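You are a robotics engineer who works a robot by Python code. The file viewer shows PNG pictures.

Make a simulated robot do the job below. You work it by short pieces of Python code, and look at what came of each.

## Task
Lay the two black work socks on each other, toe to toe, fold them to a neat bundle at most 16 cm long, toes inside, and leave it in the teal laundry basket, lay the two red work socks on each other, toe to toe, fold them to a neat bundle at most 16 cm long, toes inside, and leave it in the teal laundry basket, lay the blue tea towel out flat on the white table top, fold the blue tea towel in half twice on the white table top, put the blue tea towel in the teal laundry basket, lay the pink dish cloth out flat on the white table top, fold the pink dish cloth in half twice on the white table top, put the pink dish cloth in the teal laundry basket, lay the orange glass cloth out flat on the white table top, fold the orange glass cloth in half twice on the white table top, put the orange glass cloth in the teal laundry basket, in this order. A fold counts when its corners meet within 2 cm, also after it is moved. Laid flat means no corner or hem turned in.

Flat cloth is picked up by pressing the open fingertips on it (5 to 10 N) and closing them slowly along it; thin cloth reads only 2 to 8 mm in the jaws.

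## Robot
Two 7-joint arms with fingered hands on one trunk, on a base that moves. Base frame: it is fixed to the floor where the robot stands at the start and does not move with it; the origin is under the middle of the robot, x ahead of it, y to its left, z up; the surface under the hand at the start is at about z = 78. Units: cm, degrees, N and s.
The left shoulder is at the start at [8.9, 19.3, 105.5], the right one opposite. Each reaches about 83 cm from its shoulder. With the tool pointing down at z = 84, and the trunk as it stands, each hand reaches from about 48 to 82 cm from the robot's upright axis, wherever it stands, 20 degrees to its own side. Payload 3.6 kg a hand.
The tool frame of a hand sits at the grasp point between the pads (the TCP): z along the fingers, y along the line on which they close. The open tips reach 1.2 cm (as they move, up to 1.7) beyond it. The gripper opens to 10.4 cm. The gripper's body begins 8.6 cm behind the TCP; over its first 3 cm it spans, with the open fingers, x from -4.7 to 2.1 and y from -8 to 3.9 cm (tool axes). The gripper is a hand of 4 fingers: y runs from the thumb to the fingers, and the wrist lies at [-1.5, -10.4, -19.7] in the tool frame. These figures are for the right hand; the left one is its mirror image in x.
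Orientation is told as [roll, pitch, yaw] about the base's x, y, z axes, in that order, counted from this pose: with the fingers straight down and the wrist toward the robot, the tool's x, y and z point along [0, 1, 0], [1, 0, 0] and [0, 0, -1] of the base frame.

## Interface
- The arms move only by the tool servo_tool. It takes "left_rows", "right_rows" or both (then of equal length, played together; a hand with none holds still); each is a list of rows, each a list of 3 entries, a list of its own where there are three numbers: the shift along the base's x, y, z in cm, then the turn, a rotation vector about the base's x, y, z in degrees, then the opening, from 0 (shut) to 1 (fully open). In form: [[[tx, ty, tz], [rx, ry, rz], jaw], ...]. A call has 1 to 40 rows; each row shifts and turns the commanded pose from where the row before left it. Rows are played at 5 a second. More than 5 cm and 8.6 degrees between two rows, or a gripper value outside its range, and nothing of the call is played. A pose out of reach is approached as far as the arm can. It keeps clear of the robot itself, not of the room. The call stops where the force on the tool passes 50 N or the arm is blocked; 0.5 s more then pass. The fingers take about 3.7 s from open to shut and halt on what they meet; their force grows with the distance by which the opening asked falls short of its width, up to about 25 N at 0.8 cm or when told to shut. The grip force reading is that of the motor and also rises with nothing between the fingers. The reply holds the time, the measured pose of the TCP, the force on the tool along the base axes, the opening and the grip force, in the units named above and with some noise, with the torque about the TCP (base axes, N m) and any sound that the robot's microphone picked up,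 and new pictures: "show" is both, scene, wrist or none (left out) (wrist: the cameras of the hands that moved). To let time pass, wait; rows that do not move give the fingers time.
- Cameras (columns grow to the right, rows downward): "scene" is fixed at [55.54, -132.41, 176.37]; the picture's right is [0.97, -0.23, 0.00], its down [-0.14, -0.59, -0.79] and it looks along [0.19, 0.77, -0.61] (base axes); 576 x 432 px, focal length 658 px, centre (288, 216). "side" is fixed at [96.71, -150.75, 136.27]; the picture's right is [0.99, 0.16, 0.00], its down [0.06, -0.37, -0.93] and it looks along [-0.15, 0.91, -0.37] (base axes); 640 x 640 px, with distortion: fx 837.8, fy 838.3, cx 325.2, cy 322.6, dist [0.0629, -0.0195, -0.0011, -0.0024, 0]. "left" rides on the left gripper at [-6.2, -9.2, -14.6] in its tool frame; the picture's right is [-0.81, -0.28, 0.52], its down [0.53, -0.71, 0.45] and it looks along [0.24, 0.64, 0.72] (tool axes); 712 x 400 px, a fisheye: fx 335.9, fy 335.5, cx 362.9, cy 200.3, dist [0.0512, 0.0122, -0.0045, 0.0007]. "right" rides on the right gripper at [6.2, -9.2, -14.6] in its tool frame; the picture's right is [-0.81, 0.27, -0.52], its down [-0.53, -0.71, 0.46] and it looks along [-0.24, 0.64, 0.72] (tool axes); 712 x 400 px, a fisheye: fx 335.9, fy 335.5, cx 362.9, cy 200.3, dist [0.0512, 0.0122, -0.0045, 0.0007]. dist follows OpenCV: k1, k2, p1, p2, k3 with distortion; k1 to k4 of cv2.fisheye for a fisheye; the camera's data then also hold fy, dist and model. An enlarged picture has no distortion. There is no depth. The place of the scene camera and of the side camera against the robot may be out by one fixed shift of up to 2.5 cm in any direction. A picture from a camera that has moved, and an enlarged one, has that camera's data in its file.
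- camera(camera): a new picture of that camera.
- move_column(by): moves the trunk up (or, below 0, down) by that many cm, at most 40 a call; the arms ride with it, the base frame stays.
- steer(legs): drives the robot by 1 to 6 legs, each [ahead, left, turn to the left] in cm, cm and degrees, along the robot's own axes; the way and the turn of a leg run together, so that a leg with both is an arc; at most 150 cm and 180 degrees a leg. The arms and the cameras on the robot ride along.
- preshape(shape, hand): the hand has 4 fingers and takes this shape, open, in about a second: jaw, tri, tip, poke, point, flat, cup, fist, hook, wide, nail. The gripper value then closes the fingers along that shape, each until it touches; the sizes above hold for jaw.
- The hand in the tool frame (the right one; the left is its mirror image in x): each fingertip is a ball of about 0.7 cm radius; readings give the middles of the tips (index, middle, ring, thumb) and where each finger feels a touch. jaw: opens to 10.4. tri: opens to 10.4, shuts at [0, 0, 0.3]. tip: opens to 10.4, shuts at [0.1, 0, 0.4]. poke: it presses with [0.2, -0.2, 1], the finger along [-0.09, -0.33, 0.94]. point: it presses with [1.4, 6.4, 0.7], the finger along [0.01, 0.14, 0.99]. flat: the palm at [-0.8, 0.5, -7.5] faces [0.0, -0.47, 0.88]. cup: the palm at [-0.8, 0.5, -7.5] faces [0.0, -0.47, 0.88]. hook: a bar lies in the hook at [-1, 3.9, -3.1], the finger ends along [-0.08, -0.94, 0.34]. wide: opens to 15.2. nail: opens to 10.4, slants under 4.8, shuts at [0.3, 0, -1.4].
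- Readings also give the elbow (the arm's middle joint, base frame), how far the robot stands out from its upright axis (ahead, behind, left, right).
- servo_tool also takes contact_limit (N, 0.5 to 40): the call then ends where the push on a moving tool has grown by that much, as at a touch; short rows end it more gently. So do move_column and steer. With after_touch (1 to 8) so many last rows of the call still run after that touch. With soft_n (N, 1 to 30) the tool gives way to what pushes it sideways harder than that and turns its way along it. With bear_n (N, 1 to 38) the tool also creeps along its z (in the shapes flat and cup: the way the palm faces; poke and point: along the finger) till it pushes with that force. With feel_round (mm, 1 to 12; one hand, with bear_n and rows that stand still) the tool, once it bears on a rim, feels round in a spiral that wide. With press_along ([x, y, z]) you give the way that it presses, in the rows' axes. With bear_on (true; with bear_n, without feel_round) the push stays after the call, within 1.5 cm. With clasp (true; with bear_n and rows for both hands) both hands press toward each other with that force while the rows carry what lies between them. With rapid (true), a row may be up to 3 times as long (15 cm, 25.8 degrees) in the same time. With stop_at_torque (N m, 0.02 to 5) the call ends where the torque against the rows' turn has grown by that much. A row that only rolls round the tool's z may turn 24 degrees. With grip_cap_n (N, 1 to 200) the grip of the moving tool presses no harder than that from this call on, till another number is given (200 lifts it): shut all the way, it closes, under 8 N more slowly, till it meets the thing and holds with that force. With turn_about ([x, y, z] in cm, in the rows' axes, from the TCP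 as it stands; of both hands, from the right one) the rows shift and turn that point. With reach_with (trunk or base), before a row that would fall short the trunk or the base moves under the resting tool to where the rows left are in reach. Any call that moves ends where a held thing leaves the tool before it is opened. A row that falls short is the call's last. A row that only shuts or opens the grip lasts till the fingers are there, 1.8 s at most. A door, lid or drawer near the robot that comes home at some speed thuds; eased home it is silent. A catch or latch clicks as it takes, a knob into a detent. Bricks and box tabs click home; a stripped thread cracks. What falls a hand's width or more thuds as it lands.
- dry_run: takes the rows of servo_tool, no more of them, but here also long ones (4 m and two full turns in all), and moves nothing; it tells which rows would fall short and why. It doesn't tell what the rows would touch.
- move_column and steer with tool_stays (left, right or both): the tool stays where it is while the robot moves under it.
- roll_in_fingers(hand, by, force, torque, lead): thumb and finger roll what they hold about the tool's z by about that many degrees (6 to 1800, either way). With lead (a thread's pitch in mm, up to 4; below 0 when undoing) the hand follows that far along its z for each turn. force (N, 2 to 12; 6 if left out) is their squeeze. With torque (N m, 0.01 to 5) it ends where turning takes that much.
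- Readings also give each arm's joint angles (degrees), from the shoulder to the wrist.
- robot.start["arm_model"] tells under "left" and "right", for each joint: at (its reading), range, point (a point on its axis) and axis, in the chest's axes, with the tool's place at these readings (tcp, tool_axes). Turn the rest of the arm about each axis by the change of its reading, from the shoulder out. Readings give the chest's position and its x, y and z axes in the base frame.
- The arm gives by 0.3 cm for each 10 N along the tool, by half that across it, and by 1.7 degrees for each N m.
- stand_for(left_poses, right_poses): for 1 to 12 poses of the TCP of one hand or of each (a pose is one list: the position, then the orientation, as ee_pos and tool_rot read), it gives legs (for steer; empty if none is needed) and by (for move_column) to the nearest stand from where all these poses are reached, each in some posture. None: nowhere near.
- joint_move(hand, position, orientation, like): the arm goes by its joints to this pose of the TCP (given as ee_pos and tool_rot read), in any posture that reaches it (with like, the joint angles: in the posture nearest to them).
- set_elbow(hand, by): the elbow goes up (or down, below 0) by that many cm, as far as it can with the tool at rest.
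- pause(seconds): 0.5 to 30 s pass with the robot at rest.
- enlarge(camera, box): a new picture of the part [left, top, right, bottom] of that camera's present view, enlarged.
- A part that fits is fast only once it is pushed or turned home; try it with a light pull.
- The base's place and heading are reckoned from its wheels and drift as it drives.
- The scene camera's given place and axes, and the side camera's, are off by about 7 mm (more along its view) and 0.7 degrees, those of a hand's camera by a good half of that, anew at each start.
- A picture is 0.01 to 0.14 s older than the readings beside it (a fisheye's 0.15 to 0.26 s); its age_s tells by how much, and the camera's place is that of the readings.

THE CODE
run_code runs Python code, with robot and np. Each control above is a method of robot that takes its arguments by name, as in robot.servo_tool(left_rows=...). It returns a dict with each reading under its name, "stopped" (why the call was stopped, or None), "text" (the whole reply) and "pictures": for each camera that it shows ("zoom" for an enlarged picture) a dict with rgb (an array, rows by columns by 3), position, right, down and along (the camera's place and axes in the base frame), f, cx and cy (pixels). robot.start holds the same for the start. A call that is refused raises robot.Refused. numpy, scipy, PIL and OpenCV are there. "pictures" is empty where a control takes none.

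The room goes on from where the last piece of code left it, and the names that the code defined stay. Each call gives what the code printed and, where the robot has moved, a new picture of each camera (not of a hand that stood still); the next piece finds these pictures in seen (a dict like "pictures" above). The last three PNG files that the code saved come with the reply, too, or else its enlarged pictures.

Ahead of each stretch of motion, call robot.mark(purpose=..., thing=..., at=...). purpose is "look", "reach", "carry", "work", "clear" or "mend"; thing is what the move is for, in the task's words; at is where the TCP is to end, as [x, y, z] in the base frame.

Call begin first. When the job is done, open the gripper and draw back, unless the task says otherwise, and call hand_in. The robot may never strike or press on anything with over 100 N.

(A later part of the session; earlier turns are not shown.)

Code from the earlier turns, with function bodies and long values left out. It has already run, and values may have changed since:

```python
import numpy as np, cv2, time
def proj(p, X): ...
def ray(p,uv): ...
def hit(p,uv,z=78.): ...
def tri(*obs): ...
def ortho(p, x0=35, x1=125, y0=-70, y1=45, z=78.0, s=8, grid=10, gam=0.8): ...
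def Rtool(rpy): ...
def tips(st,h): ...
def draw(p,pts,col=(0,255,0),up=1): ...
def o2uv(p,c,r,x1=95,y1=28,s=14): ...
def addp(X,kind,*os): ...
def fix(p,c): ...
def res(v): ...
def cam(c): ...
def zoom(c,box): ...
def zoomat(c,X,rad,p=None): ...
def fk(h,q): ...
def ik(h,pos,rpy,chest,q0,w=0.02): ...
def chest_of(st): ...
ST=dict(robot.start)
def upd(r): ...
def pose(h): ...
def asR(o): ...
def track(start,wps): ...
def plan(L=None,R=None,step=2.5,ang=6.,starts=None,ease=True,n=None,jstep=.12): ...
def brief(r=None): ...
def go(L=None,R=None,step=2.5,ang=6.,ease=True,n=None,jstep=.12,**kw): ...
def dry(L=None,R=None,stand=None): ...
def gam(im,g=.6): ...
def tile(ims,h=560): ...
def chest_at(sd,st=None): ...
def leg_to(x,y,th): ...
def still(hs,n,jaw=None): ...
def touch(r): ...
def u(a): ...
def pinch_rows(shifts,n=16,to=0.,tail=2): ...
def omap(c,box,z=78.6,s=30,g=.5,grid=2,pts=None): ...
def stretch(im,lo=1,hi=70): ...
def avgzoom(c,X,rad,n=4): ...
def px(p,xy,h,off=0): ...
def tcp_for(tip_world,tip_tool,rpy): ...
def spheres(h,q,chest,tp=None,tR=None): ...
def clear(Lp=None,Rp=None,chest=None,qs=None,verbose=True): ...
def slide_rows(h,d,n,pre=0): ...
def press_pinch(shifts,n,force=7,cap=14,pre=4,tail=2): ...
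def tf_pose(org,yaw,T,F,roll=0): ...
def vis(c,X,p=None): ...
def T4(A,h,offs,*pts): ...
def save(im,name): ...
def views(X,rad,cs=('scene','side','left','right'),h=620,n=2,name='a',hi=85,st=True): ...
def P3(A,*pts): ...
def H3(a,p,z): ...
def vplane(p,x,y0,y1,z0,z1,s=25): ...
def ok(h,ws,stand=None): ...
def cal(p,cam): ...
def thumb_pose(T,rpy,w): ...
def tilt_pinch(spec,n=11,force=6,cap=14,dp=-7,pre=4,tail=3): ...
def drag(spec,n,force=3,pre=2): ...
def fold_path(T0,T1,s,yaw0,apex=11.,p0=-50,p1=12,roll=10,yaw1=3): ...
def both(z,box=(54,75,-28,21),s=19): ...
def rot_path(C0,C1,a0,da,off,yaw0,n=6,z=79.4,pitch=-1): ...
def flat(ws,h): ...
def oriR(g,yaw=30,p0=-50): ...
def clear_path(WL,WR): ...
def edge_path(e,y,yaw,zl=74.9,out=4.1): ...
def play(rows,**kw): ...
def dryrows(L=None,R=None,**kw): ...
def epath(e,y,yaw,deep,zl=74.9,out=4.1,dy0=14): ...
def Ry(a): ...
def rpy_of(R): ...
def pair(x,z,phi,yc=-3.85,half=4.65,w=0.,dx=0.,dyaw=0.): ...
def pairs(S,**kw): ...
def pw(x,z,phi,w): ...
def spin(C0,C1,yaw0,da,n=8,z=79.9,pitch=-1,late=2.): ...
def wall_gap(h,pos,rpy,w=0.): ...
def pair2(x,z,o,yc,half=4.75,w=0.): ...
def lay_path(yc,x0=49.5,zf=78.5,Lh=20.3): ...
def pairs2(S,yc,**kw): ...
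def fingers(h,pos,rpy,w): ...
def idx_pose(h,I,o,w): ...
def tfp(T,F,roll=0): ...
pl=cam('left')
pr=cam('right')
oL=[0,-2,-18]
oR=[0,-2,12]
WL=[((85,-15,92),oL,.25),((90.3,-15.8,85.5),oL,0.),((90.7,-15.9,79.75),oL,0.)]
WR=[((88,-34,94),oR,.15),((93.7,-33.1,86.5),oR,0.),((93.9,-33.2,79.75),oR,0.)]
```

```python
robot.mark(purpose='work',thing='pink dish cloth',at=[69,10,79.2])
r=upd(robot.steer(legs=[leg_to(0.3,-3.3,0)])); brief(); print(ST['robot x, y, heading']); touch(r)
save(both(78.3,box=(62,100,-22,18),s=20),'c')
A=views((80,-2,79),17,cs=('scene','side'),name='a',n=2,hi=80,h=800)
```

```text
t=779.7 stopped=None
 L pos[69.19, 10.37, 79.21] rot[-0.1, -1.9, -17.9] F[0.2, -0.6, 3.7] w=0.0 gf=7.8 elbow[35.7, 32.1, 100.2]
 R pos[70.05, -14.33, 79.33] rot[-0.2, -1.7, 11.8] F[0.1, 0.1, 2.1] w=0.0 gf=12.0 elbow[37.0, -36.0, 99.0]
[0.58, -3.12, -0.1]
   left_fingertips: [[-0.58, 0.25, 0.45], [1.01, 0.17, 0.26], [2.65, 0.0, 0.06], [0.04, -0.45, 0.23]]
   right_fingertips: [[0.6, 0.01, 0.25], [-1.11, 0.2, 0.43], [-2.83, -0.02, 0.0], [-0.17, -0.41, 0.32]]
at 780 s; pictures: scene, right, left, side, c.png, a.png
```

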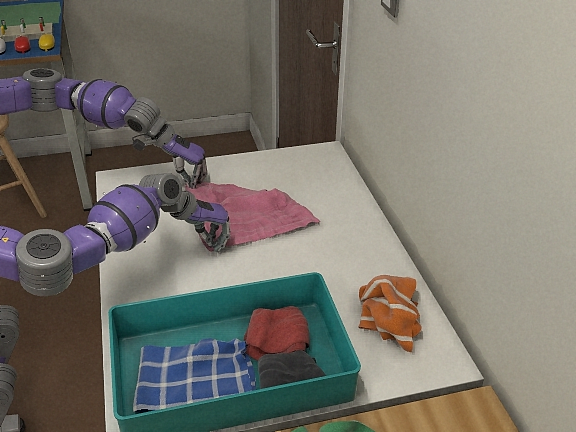

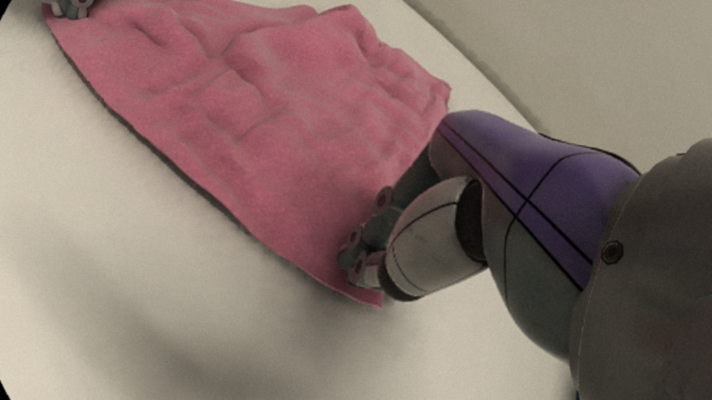

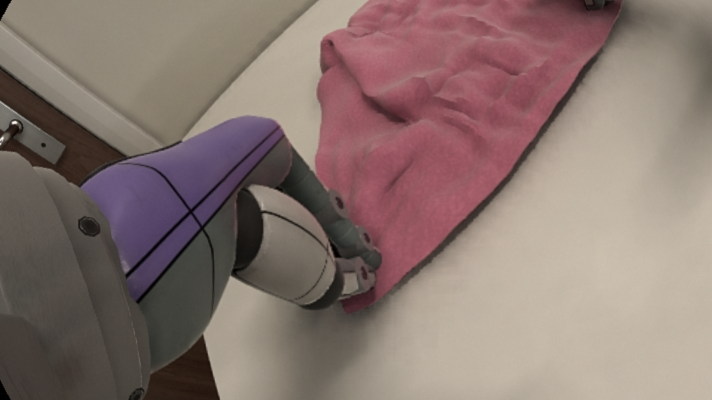

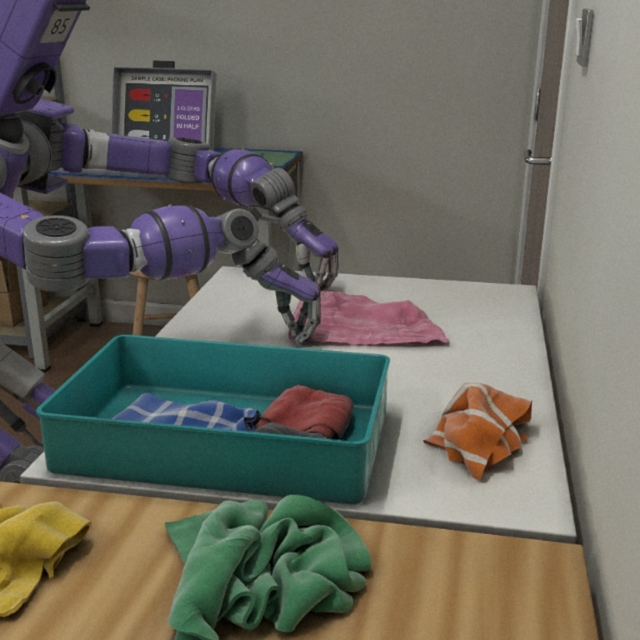

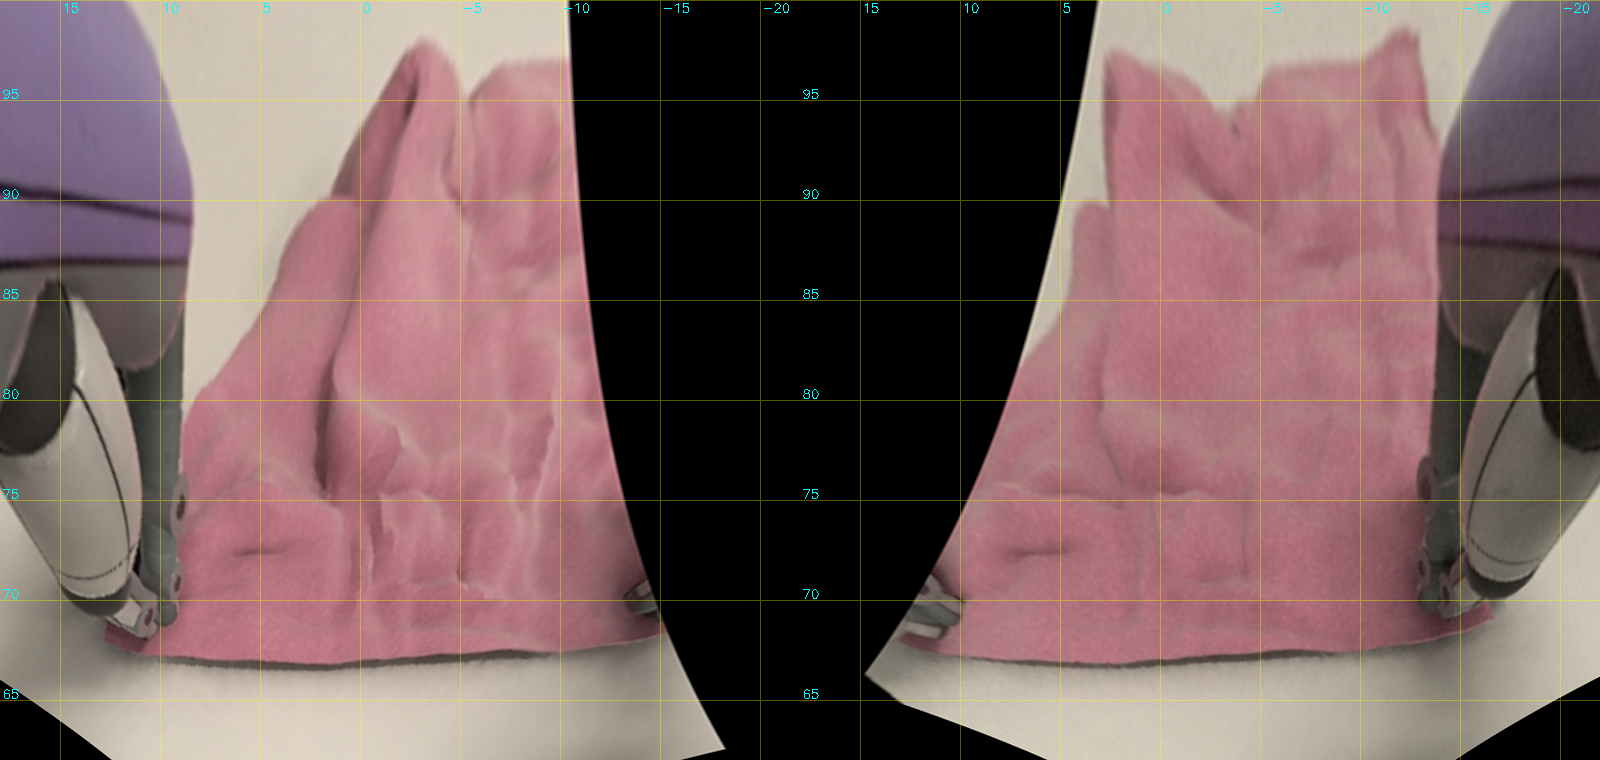

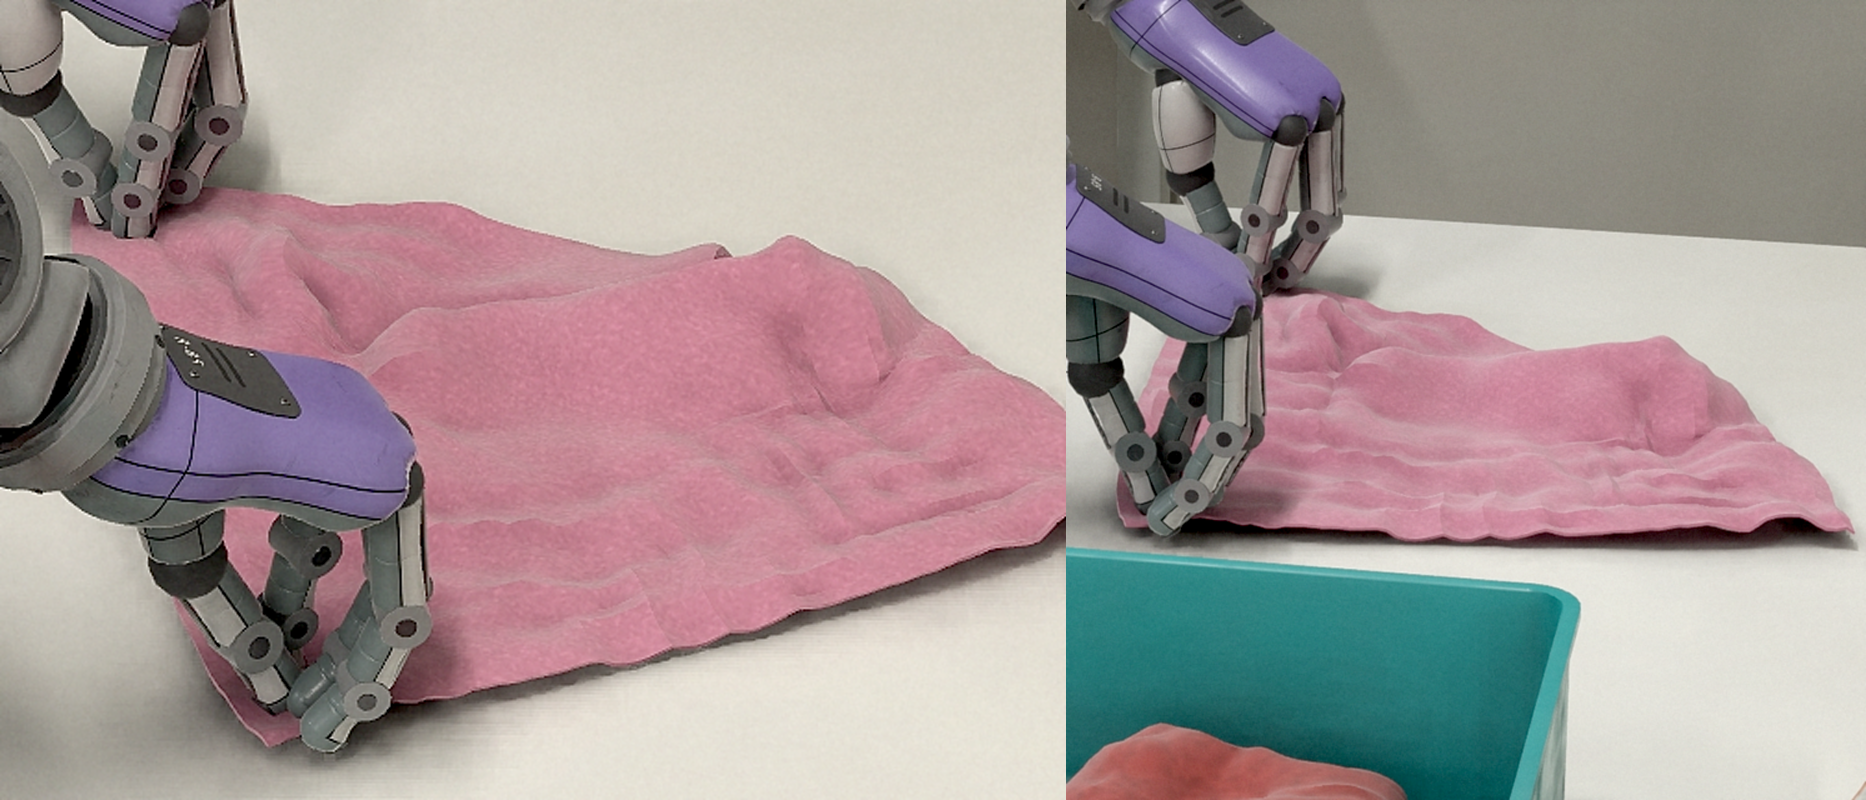

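```python
pL=np.array(ST['left_ee_pos']); pR=np.array(ST['right_ee_pos'])
for xl in (47.5,45.2):
  for dy in (0,8):
    print(xl,dy,dryrows([((xl,9.2,pL[2]),[0,-2,-18-dy],None)],[((xl-.1,-15.5,pR[2]),[0,-2,12+dy*1.5],None)],step=1.5))
B=views((88,1,79.5),7,cs=('scene','left','right'),name='b',n=3,hi=80,h=700)
```

```text
47.5 0 N=17 every row is in reach
47.5 8 N=17 every row is in reach
45.2 0 N=19 every row is in reach
45.2 8 N=19 every row is in reach
at 780 s; pictures: scene, side, b.png
```

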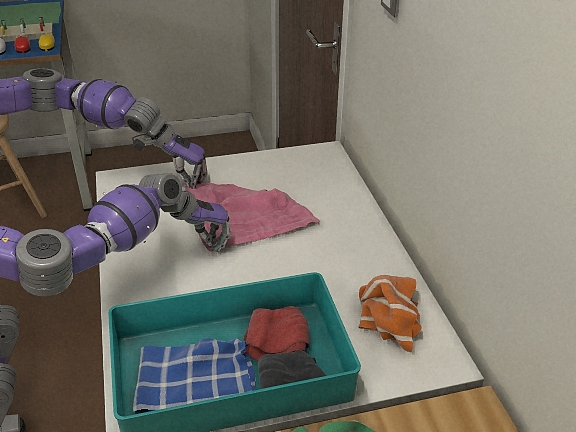

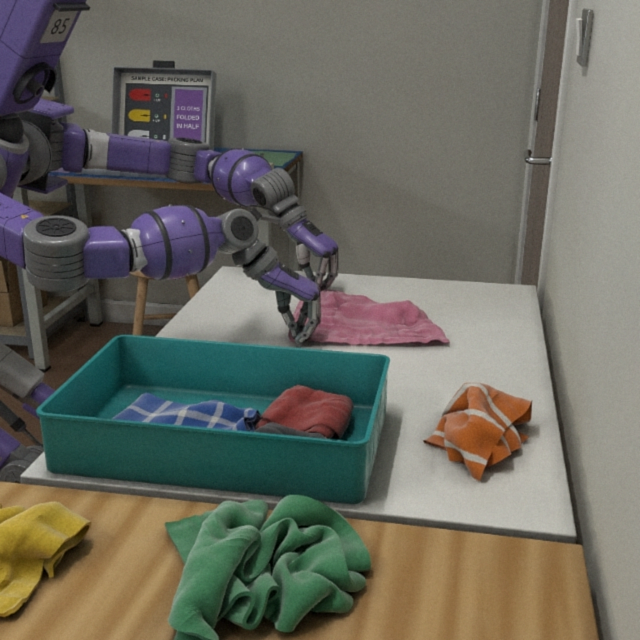

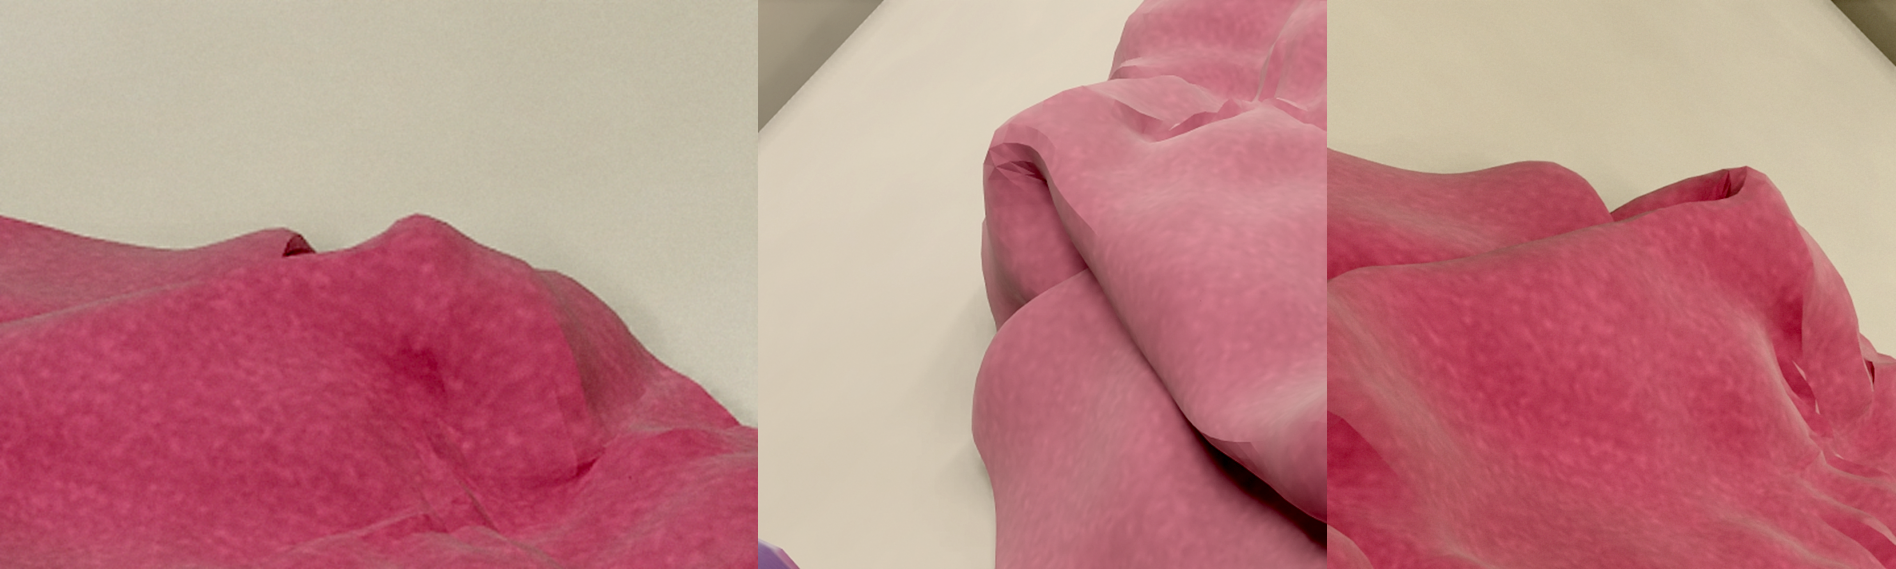

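```python
robot.mark(purpose='work',thing='pink dish cloth',at=[49,9.3,79.2])
r=drag({'left':(-20.2,-1.1),'right':(-21.1,-1.2)},18,force=3,pre=1)
save(both(78.3,box=(42,82,-22,18),s=19),'c')
A=views((62,-3,79),17,cs=('scene','side'),name='a',n=2,hi=80,h=800)
```

```text
t=784.0 stopped=None
 L pos[49.08, 9.3, 79.2] rot[0.0, -2.0, -17.9] F[0.6, -0.2, 5.0] w=0.0 gf=7.8 elbow[27.4, 40.7, 99.0]
 R pos[48.99, -15.6, 79.29] rot[-0.2, -1.8, 11.8] F[0.4, 0.1, 2.7] w=0.0 gf=11.9 elbow[28.2, -46.3, 97.3]
at 784 s; pictures: scene, right, left, side, c.png, a.png
```

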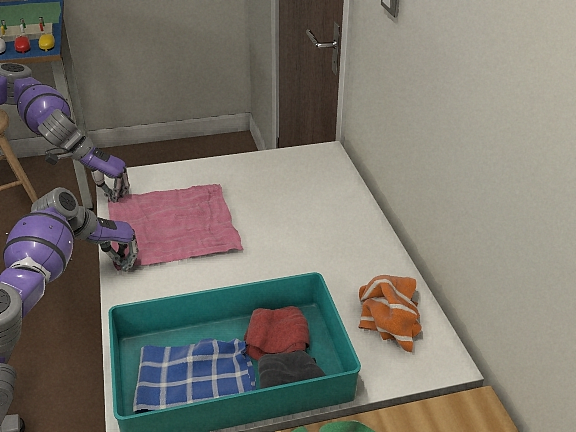

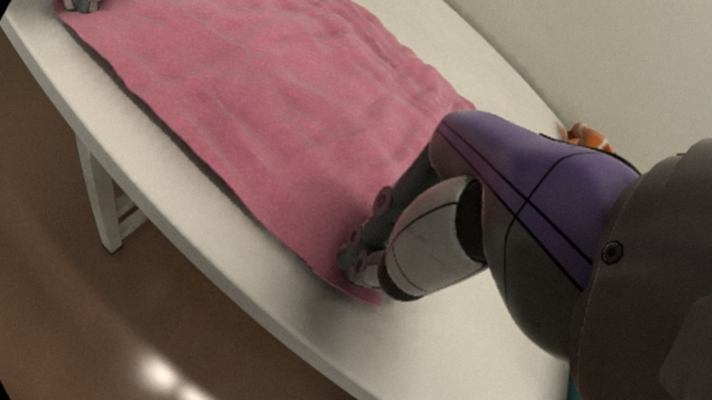

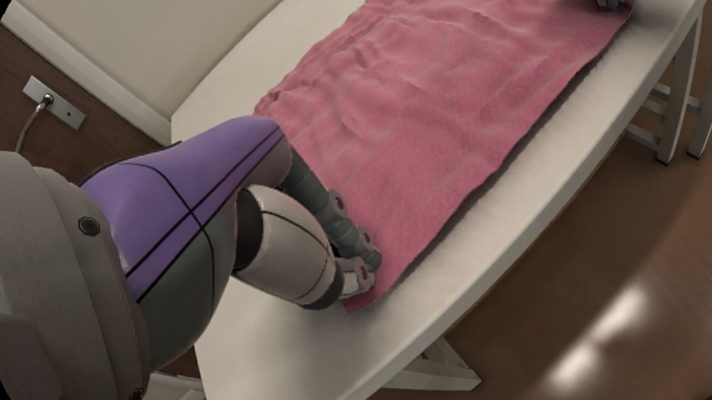

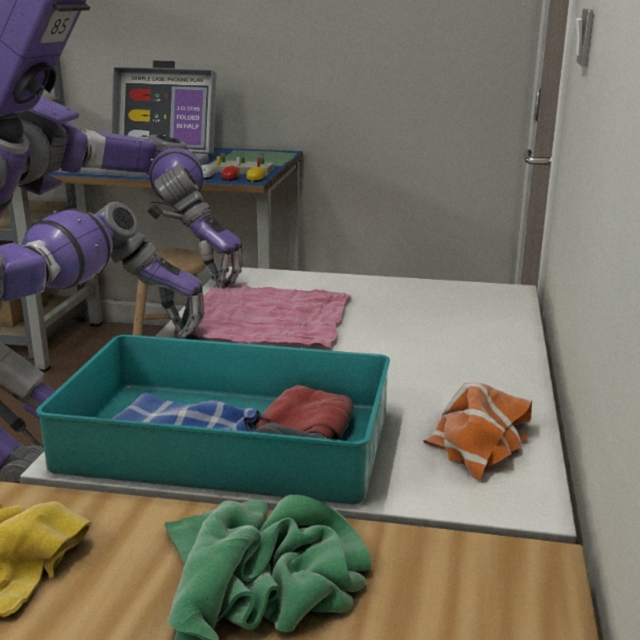

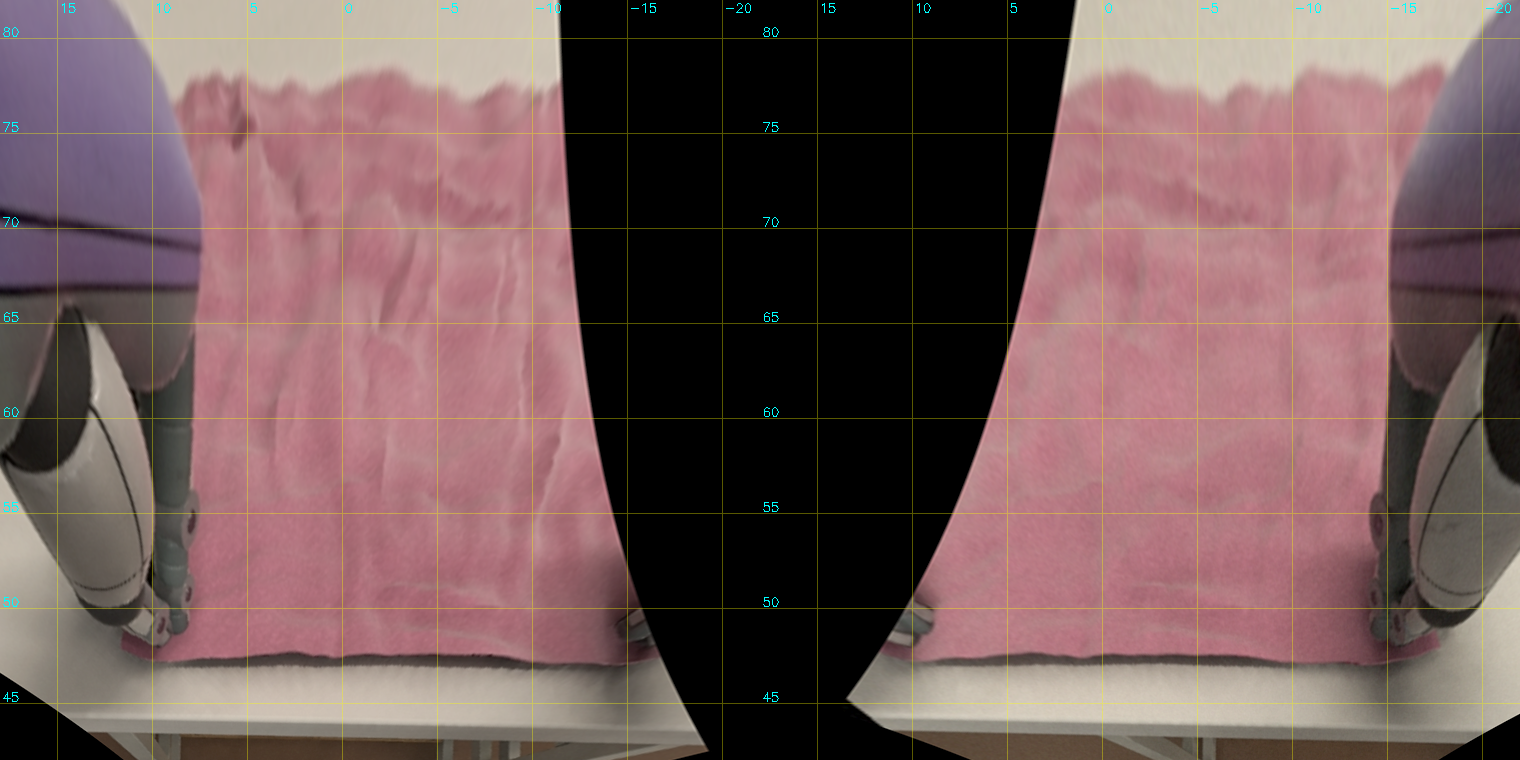

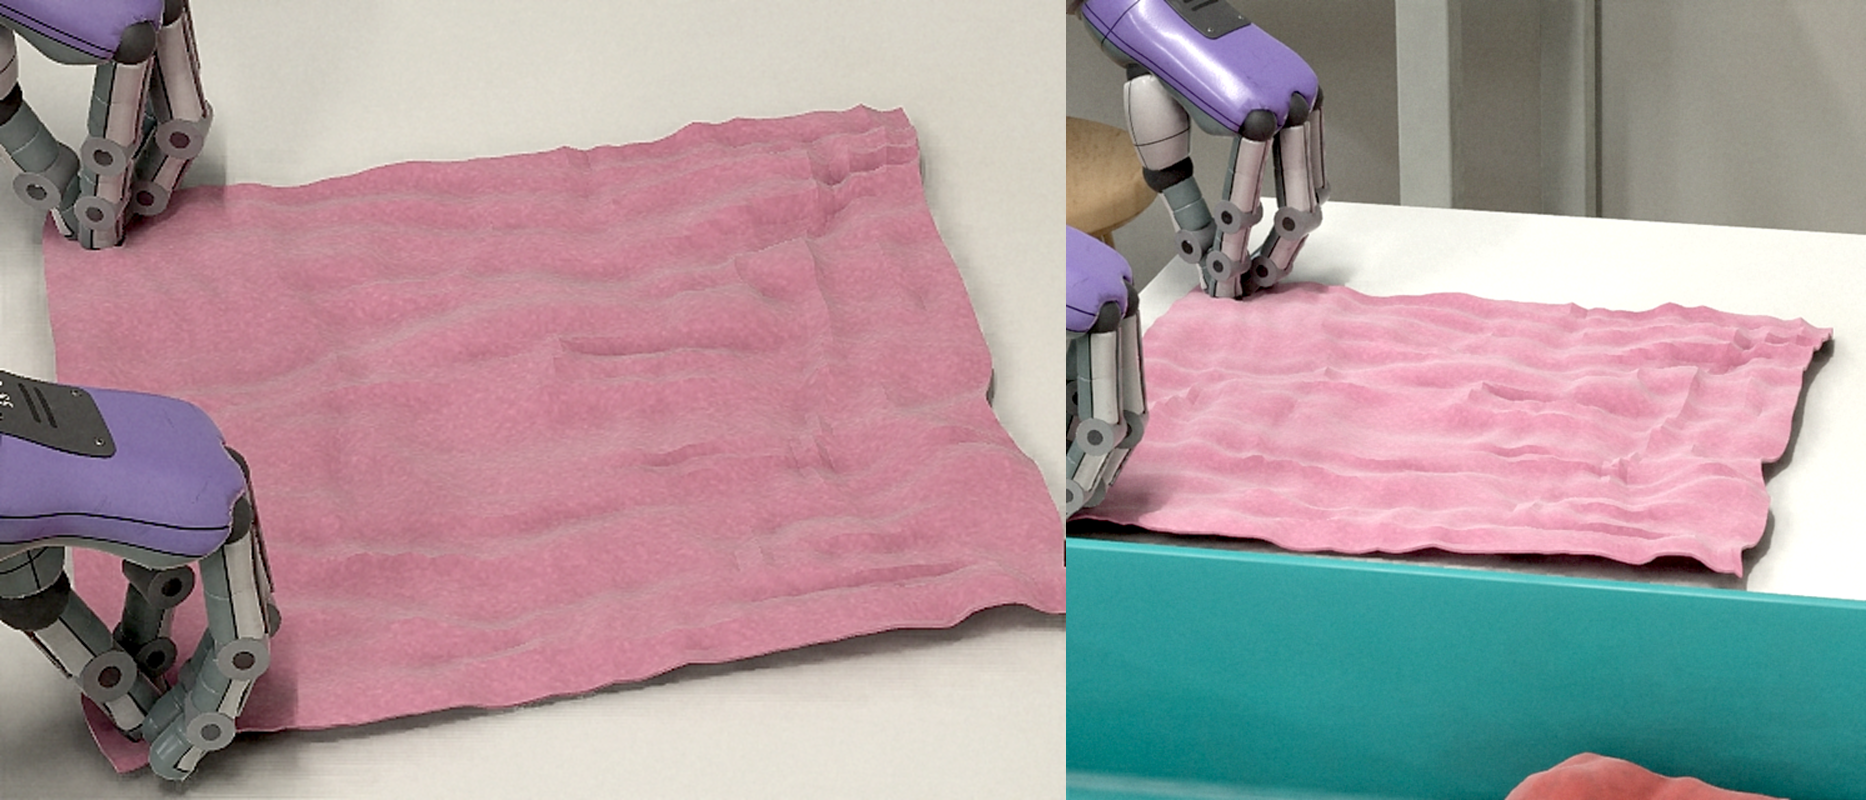

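```python
A=views((76,9,78.5),4,cs=('scene','side'),name='a',n=4,hi=80,h=700)
B=views((77,-17,78.5),4,cs=('scene','side'),name='b',n=4,hi=80,h=700)
save(omap('scene',(42,82,-24,18),z=78.3,s=22,g=.8,grid=5),'c')
```

```text
at 784 s; pictures: a.png, b.png, c.png
```

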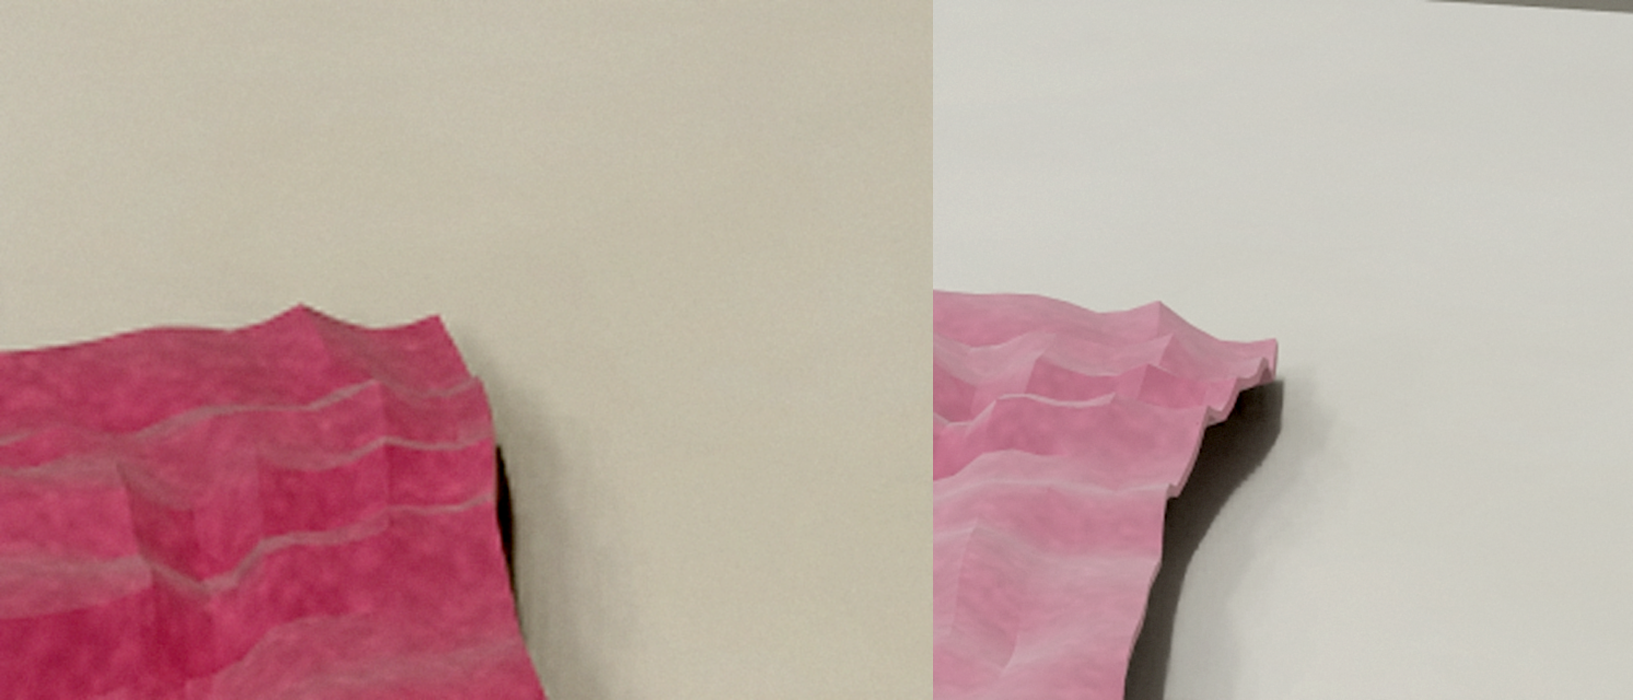

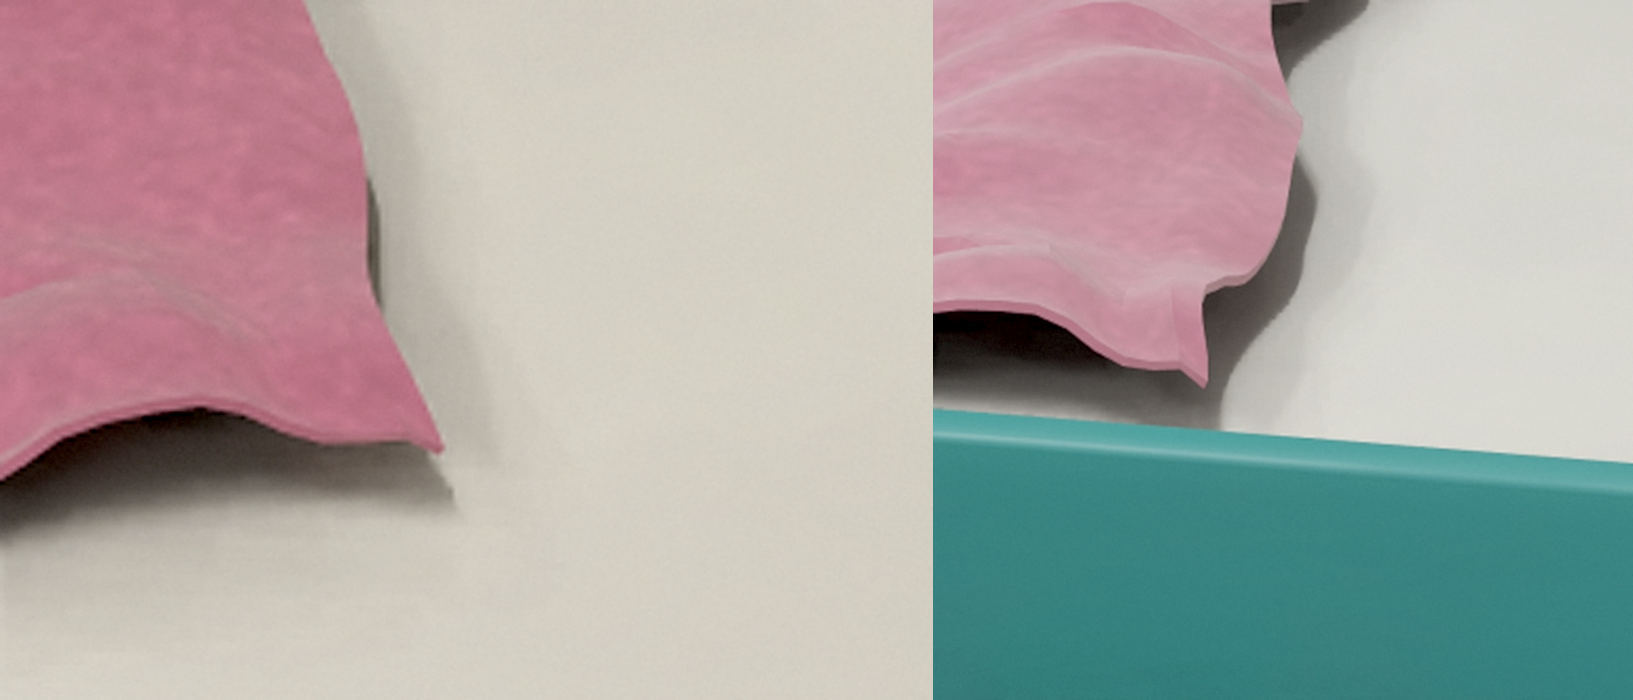

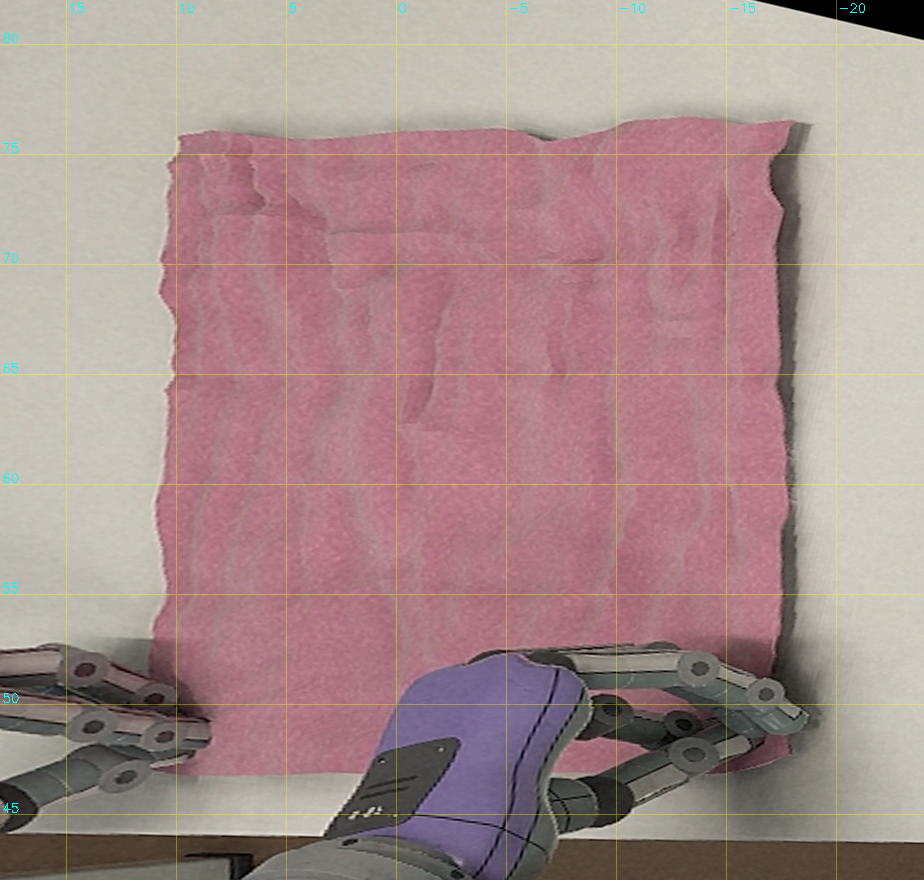

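```python
robot.mark(purpose='work',thing='pink dish cloth',at=[73.8,9,79.2])
oL=[0,-2,-12]; oR=[0,-2,10]
WL=[((49.6,9.3,82.),None,None),((61,8.5,84.5),None,None),((73.2,7.6,82.3),oL,None),((73.7,7.6,79.6),oL,None)]
WR=[((49.5,-15.6,82.),None,None),((61,-15.3,84.5),None,None),((73.6,-15.,82.3),oR,None),((74.1,-15.,79.6),oR,None)]
print(dryrows(WL,WR,step=2.5))
r=go(WL,WR,step=2.5)
r=play(still(['left','right'],4),bear_n=3.5); brief()
r=drag({'left':(.3,1.2),'right':(.3,-1.0)},5,force=3.5,pre=0)
save(omap('scene',(42,82,-24,18),z=78.3,s=22,g=.8,grid=5),'c')
save(both(78.3,box=(60,82,-22,16),s=22),'b')
```

```text
N=14 every row is in reach
t=787.4 stopped=None
 L pos[73.68, 7.57, 79.41] rot[0.0, -2.0, -12.2] F[-0.3, -0.1, -0.2] w=0.0 gf=3.0 elbow[38.3, 26.3, 99.5]
 R pos[74.15, -14.93, 79.48] rot[-0.1, -1.8, 10.3] F[-0.2, -0.3, 0.7] w=0.0 gf=4.7 elbow[38.3, -32.5, 98.4]
t=788.7 stopped=None
 L pos[73.64, 7.57, 79.17] rot[0.0, -2.1, -12.2] F[-0.9, 0.1, 5.0] w=0.0 gf=8.3 elbow[38.3, 26.3, 99.4]
 R pos[74.09, -15.0, 79.32] rot[-0.1, -1.9, 10.3] F[0.0, -1.1, 4.1] w=0.0 gf=12.0 elbow[38.2, -32.5, 98.3]
t=790.2 stopped=None
 L pos[73.99, 8.72, 79.19] rot[0.0, -2.1, -12.2] F[-1.1, -1.2, 4.6] w=0.0 gf=7.8 elbow[38.2, 26.6, 99.3]
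 R pos[74.37, -15.85, 79.35] rot[-0.1, -2.0, 10.0] F[-0.1, 0.9, 3.0] w=0.0 gf=12.2 elbow[38.1, -32.7, 98.4]
at 792 s; pictures: scene, right, left, side, c.png, b.png
```

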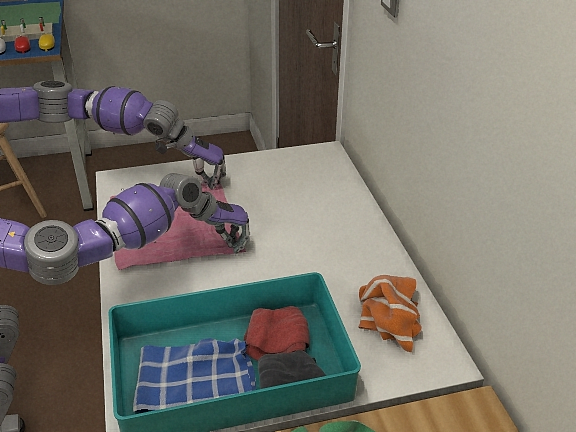

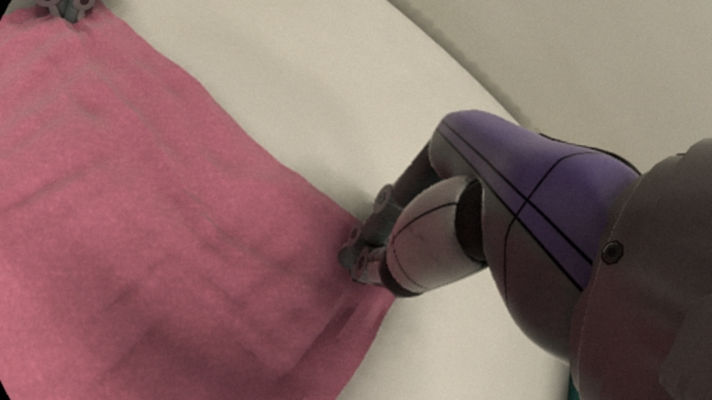

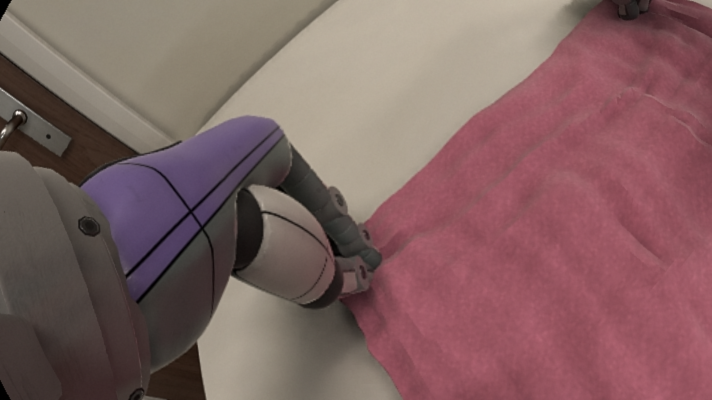

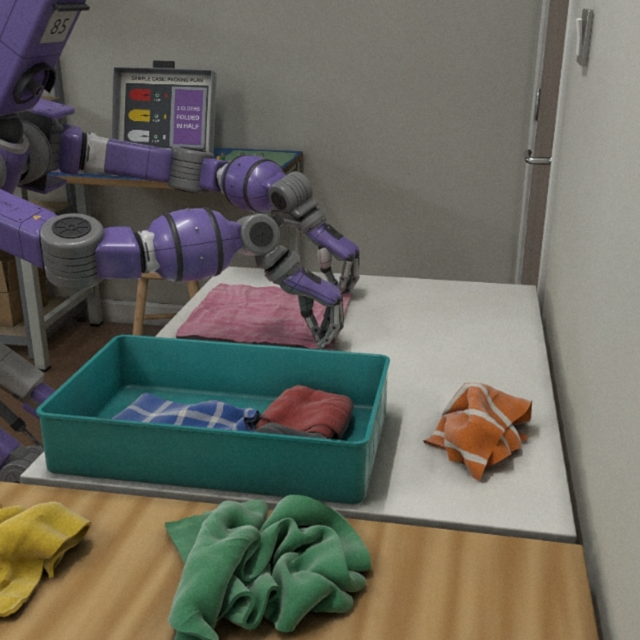

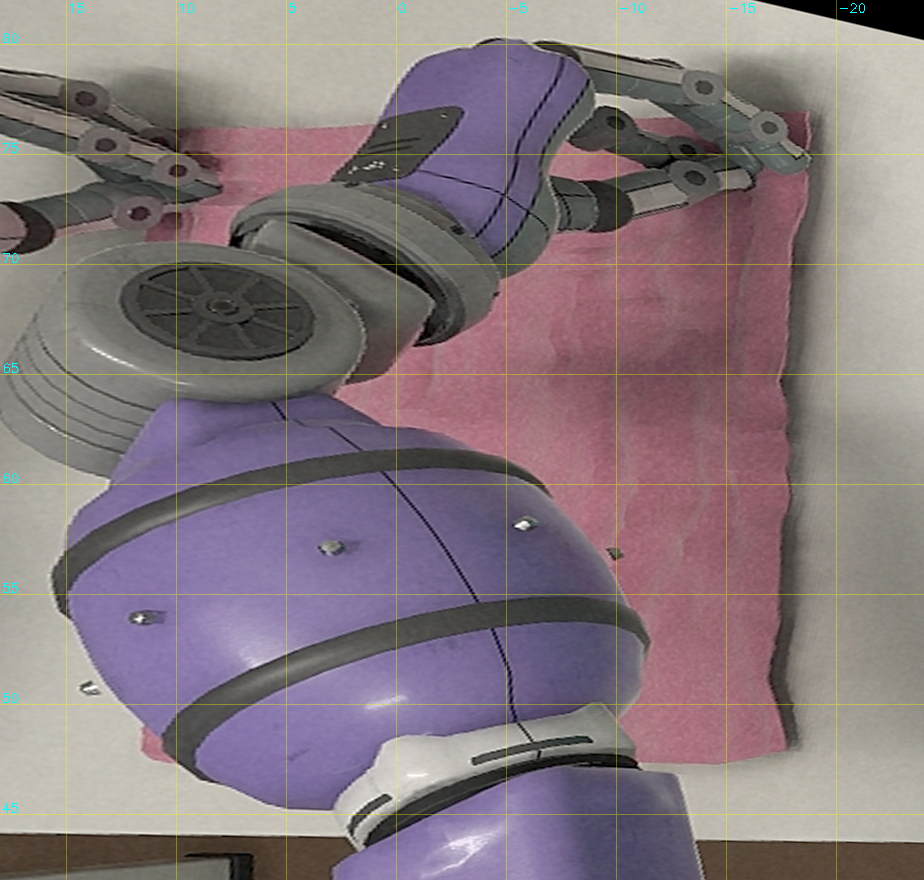

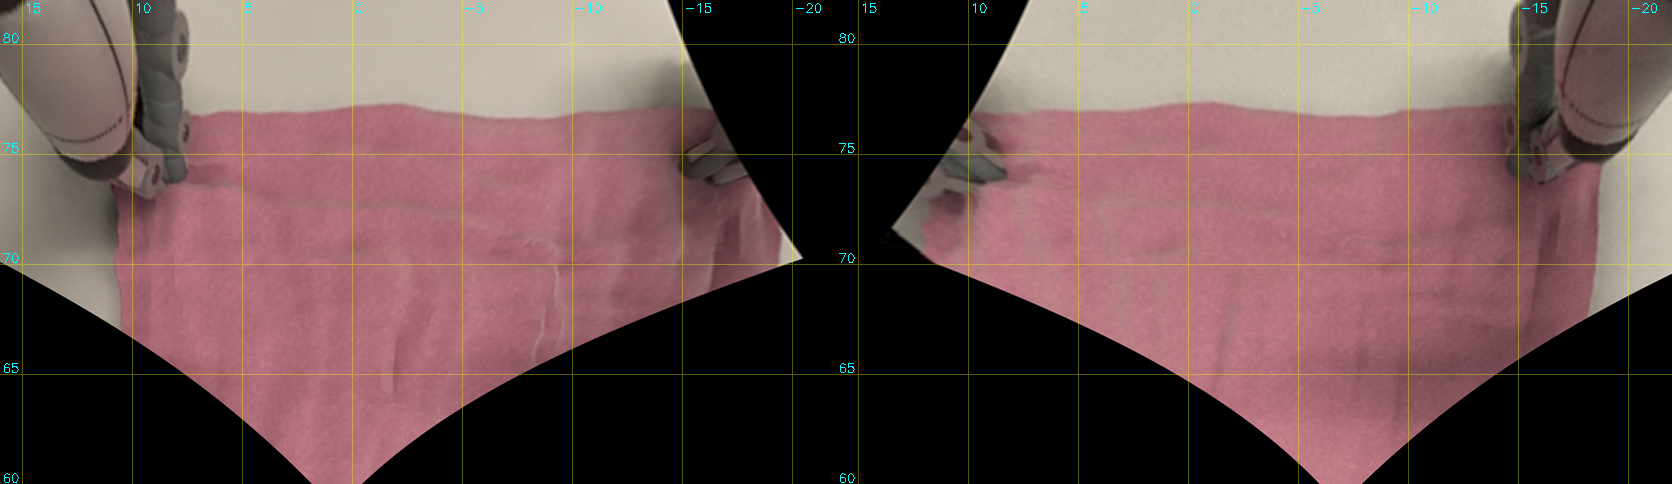

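```python
robot.mark(purpose='clear',thing='pink dish cloth',at=[54,9,88])
WL=[((73.8,8.6,82.5),None,None),((65,8.8,87.5),None,None),((54.,8.8,88.),[0,-2,-20],None)]
WR=[((74.2,-15.8,82.5),None,None),((65,-15.5,87.5),None,None),((54.,-15.2,88.),[0,-2,18],None)]
r=go(WL,WR,step=2.5); r=upd(robot.pause(seconds=1.5))
save(omap('scene',(42,82,-24,18),z=78.3,s=22,g=.8,grid=5),'c')
save(both(78.3,box=(42,82,-22,16),s=20),'b')
A=views((62,-3,79),17,cs=('side',),name='a',n=3,hi=80,h=800)
```

```text
t=795.2 stopped=None
 L pos[53.94, 8.89, 87.77] rot[0.1, -1.9, -19.8] F[-0.1, 0.0, -0.1] w=0.0 gf=3.2 elbow[30.3, 39.1, 102.5]
 R pos[54.03, -15.29, 87.85] rot[0.1, -2.1, 17.8] F[0.2, -0.4, 0.5] w=0.0 gf=3.2 elbow[30.7, -45.1, 100.6]
at 797 s; pictures: scene, right, left, side, c.png, b.png, a.png
```

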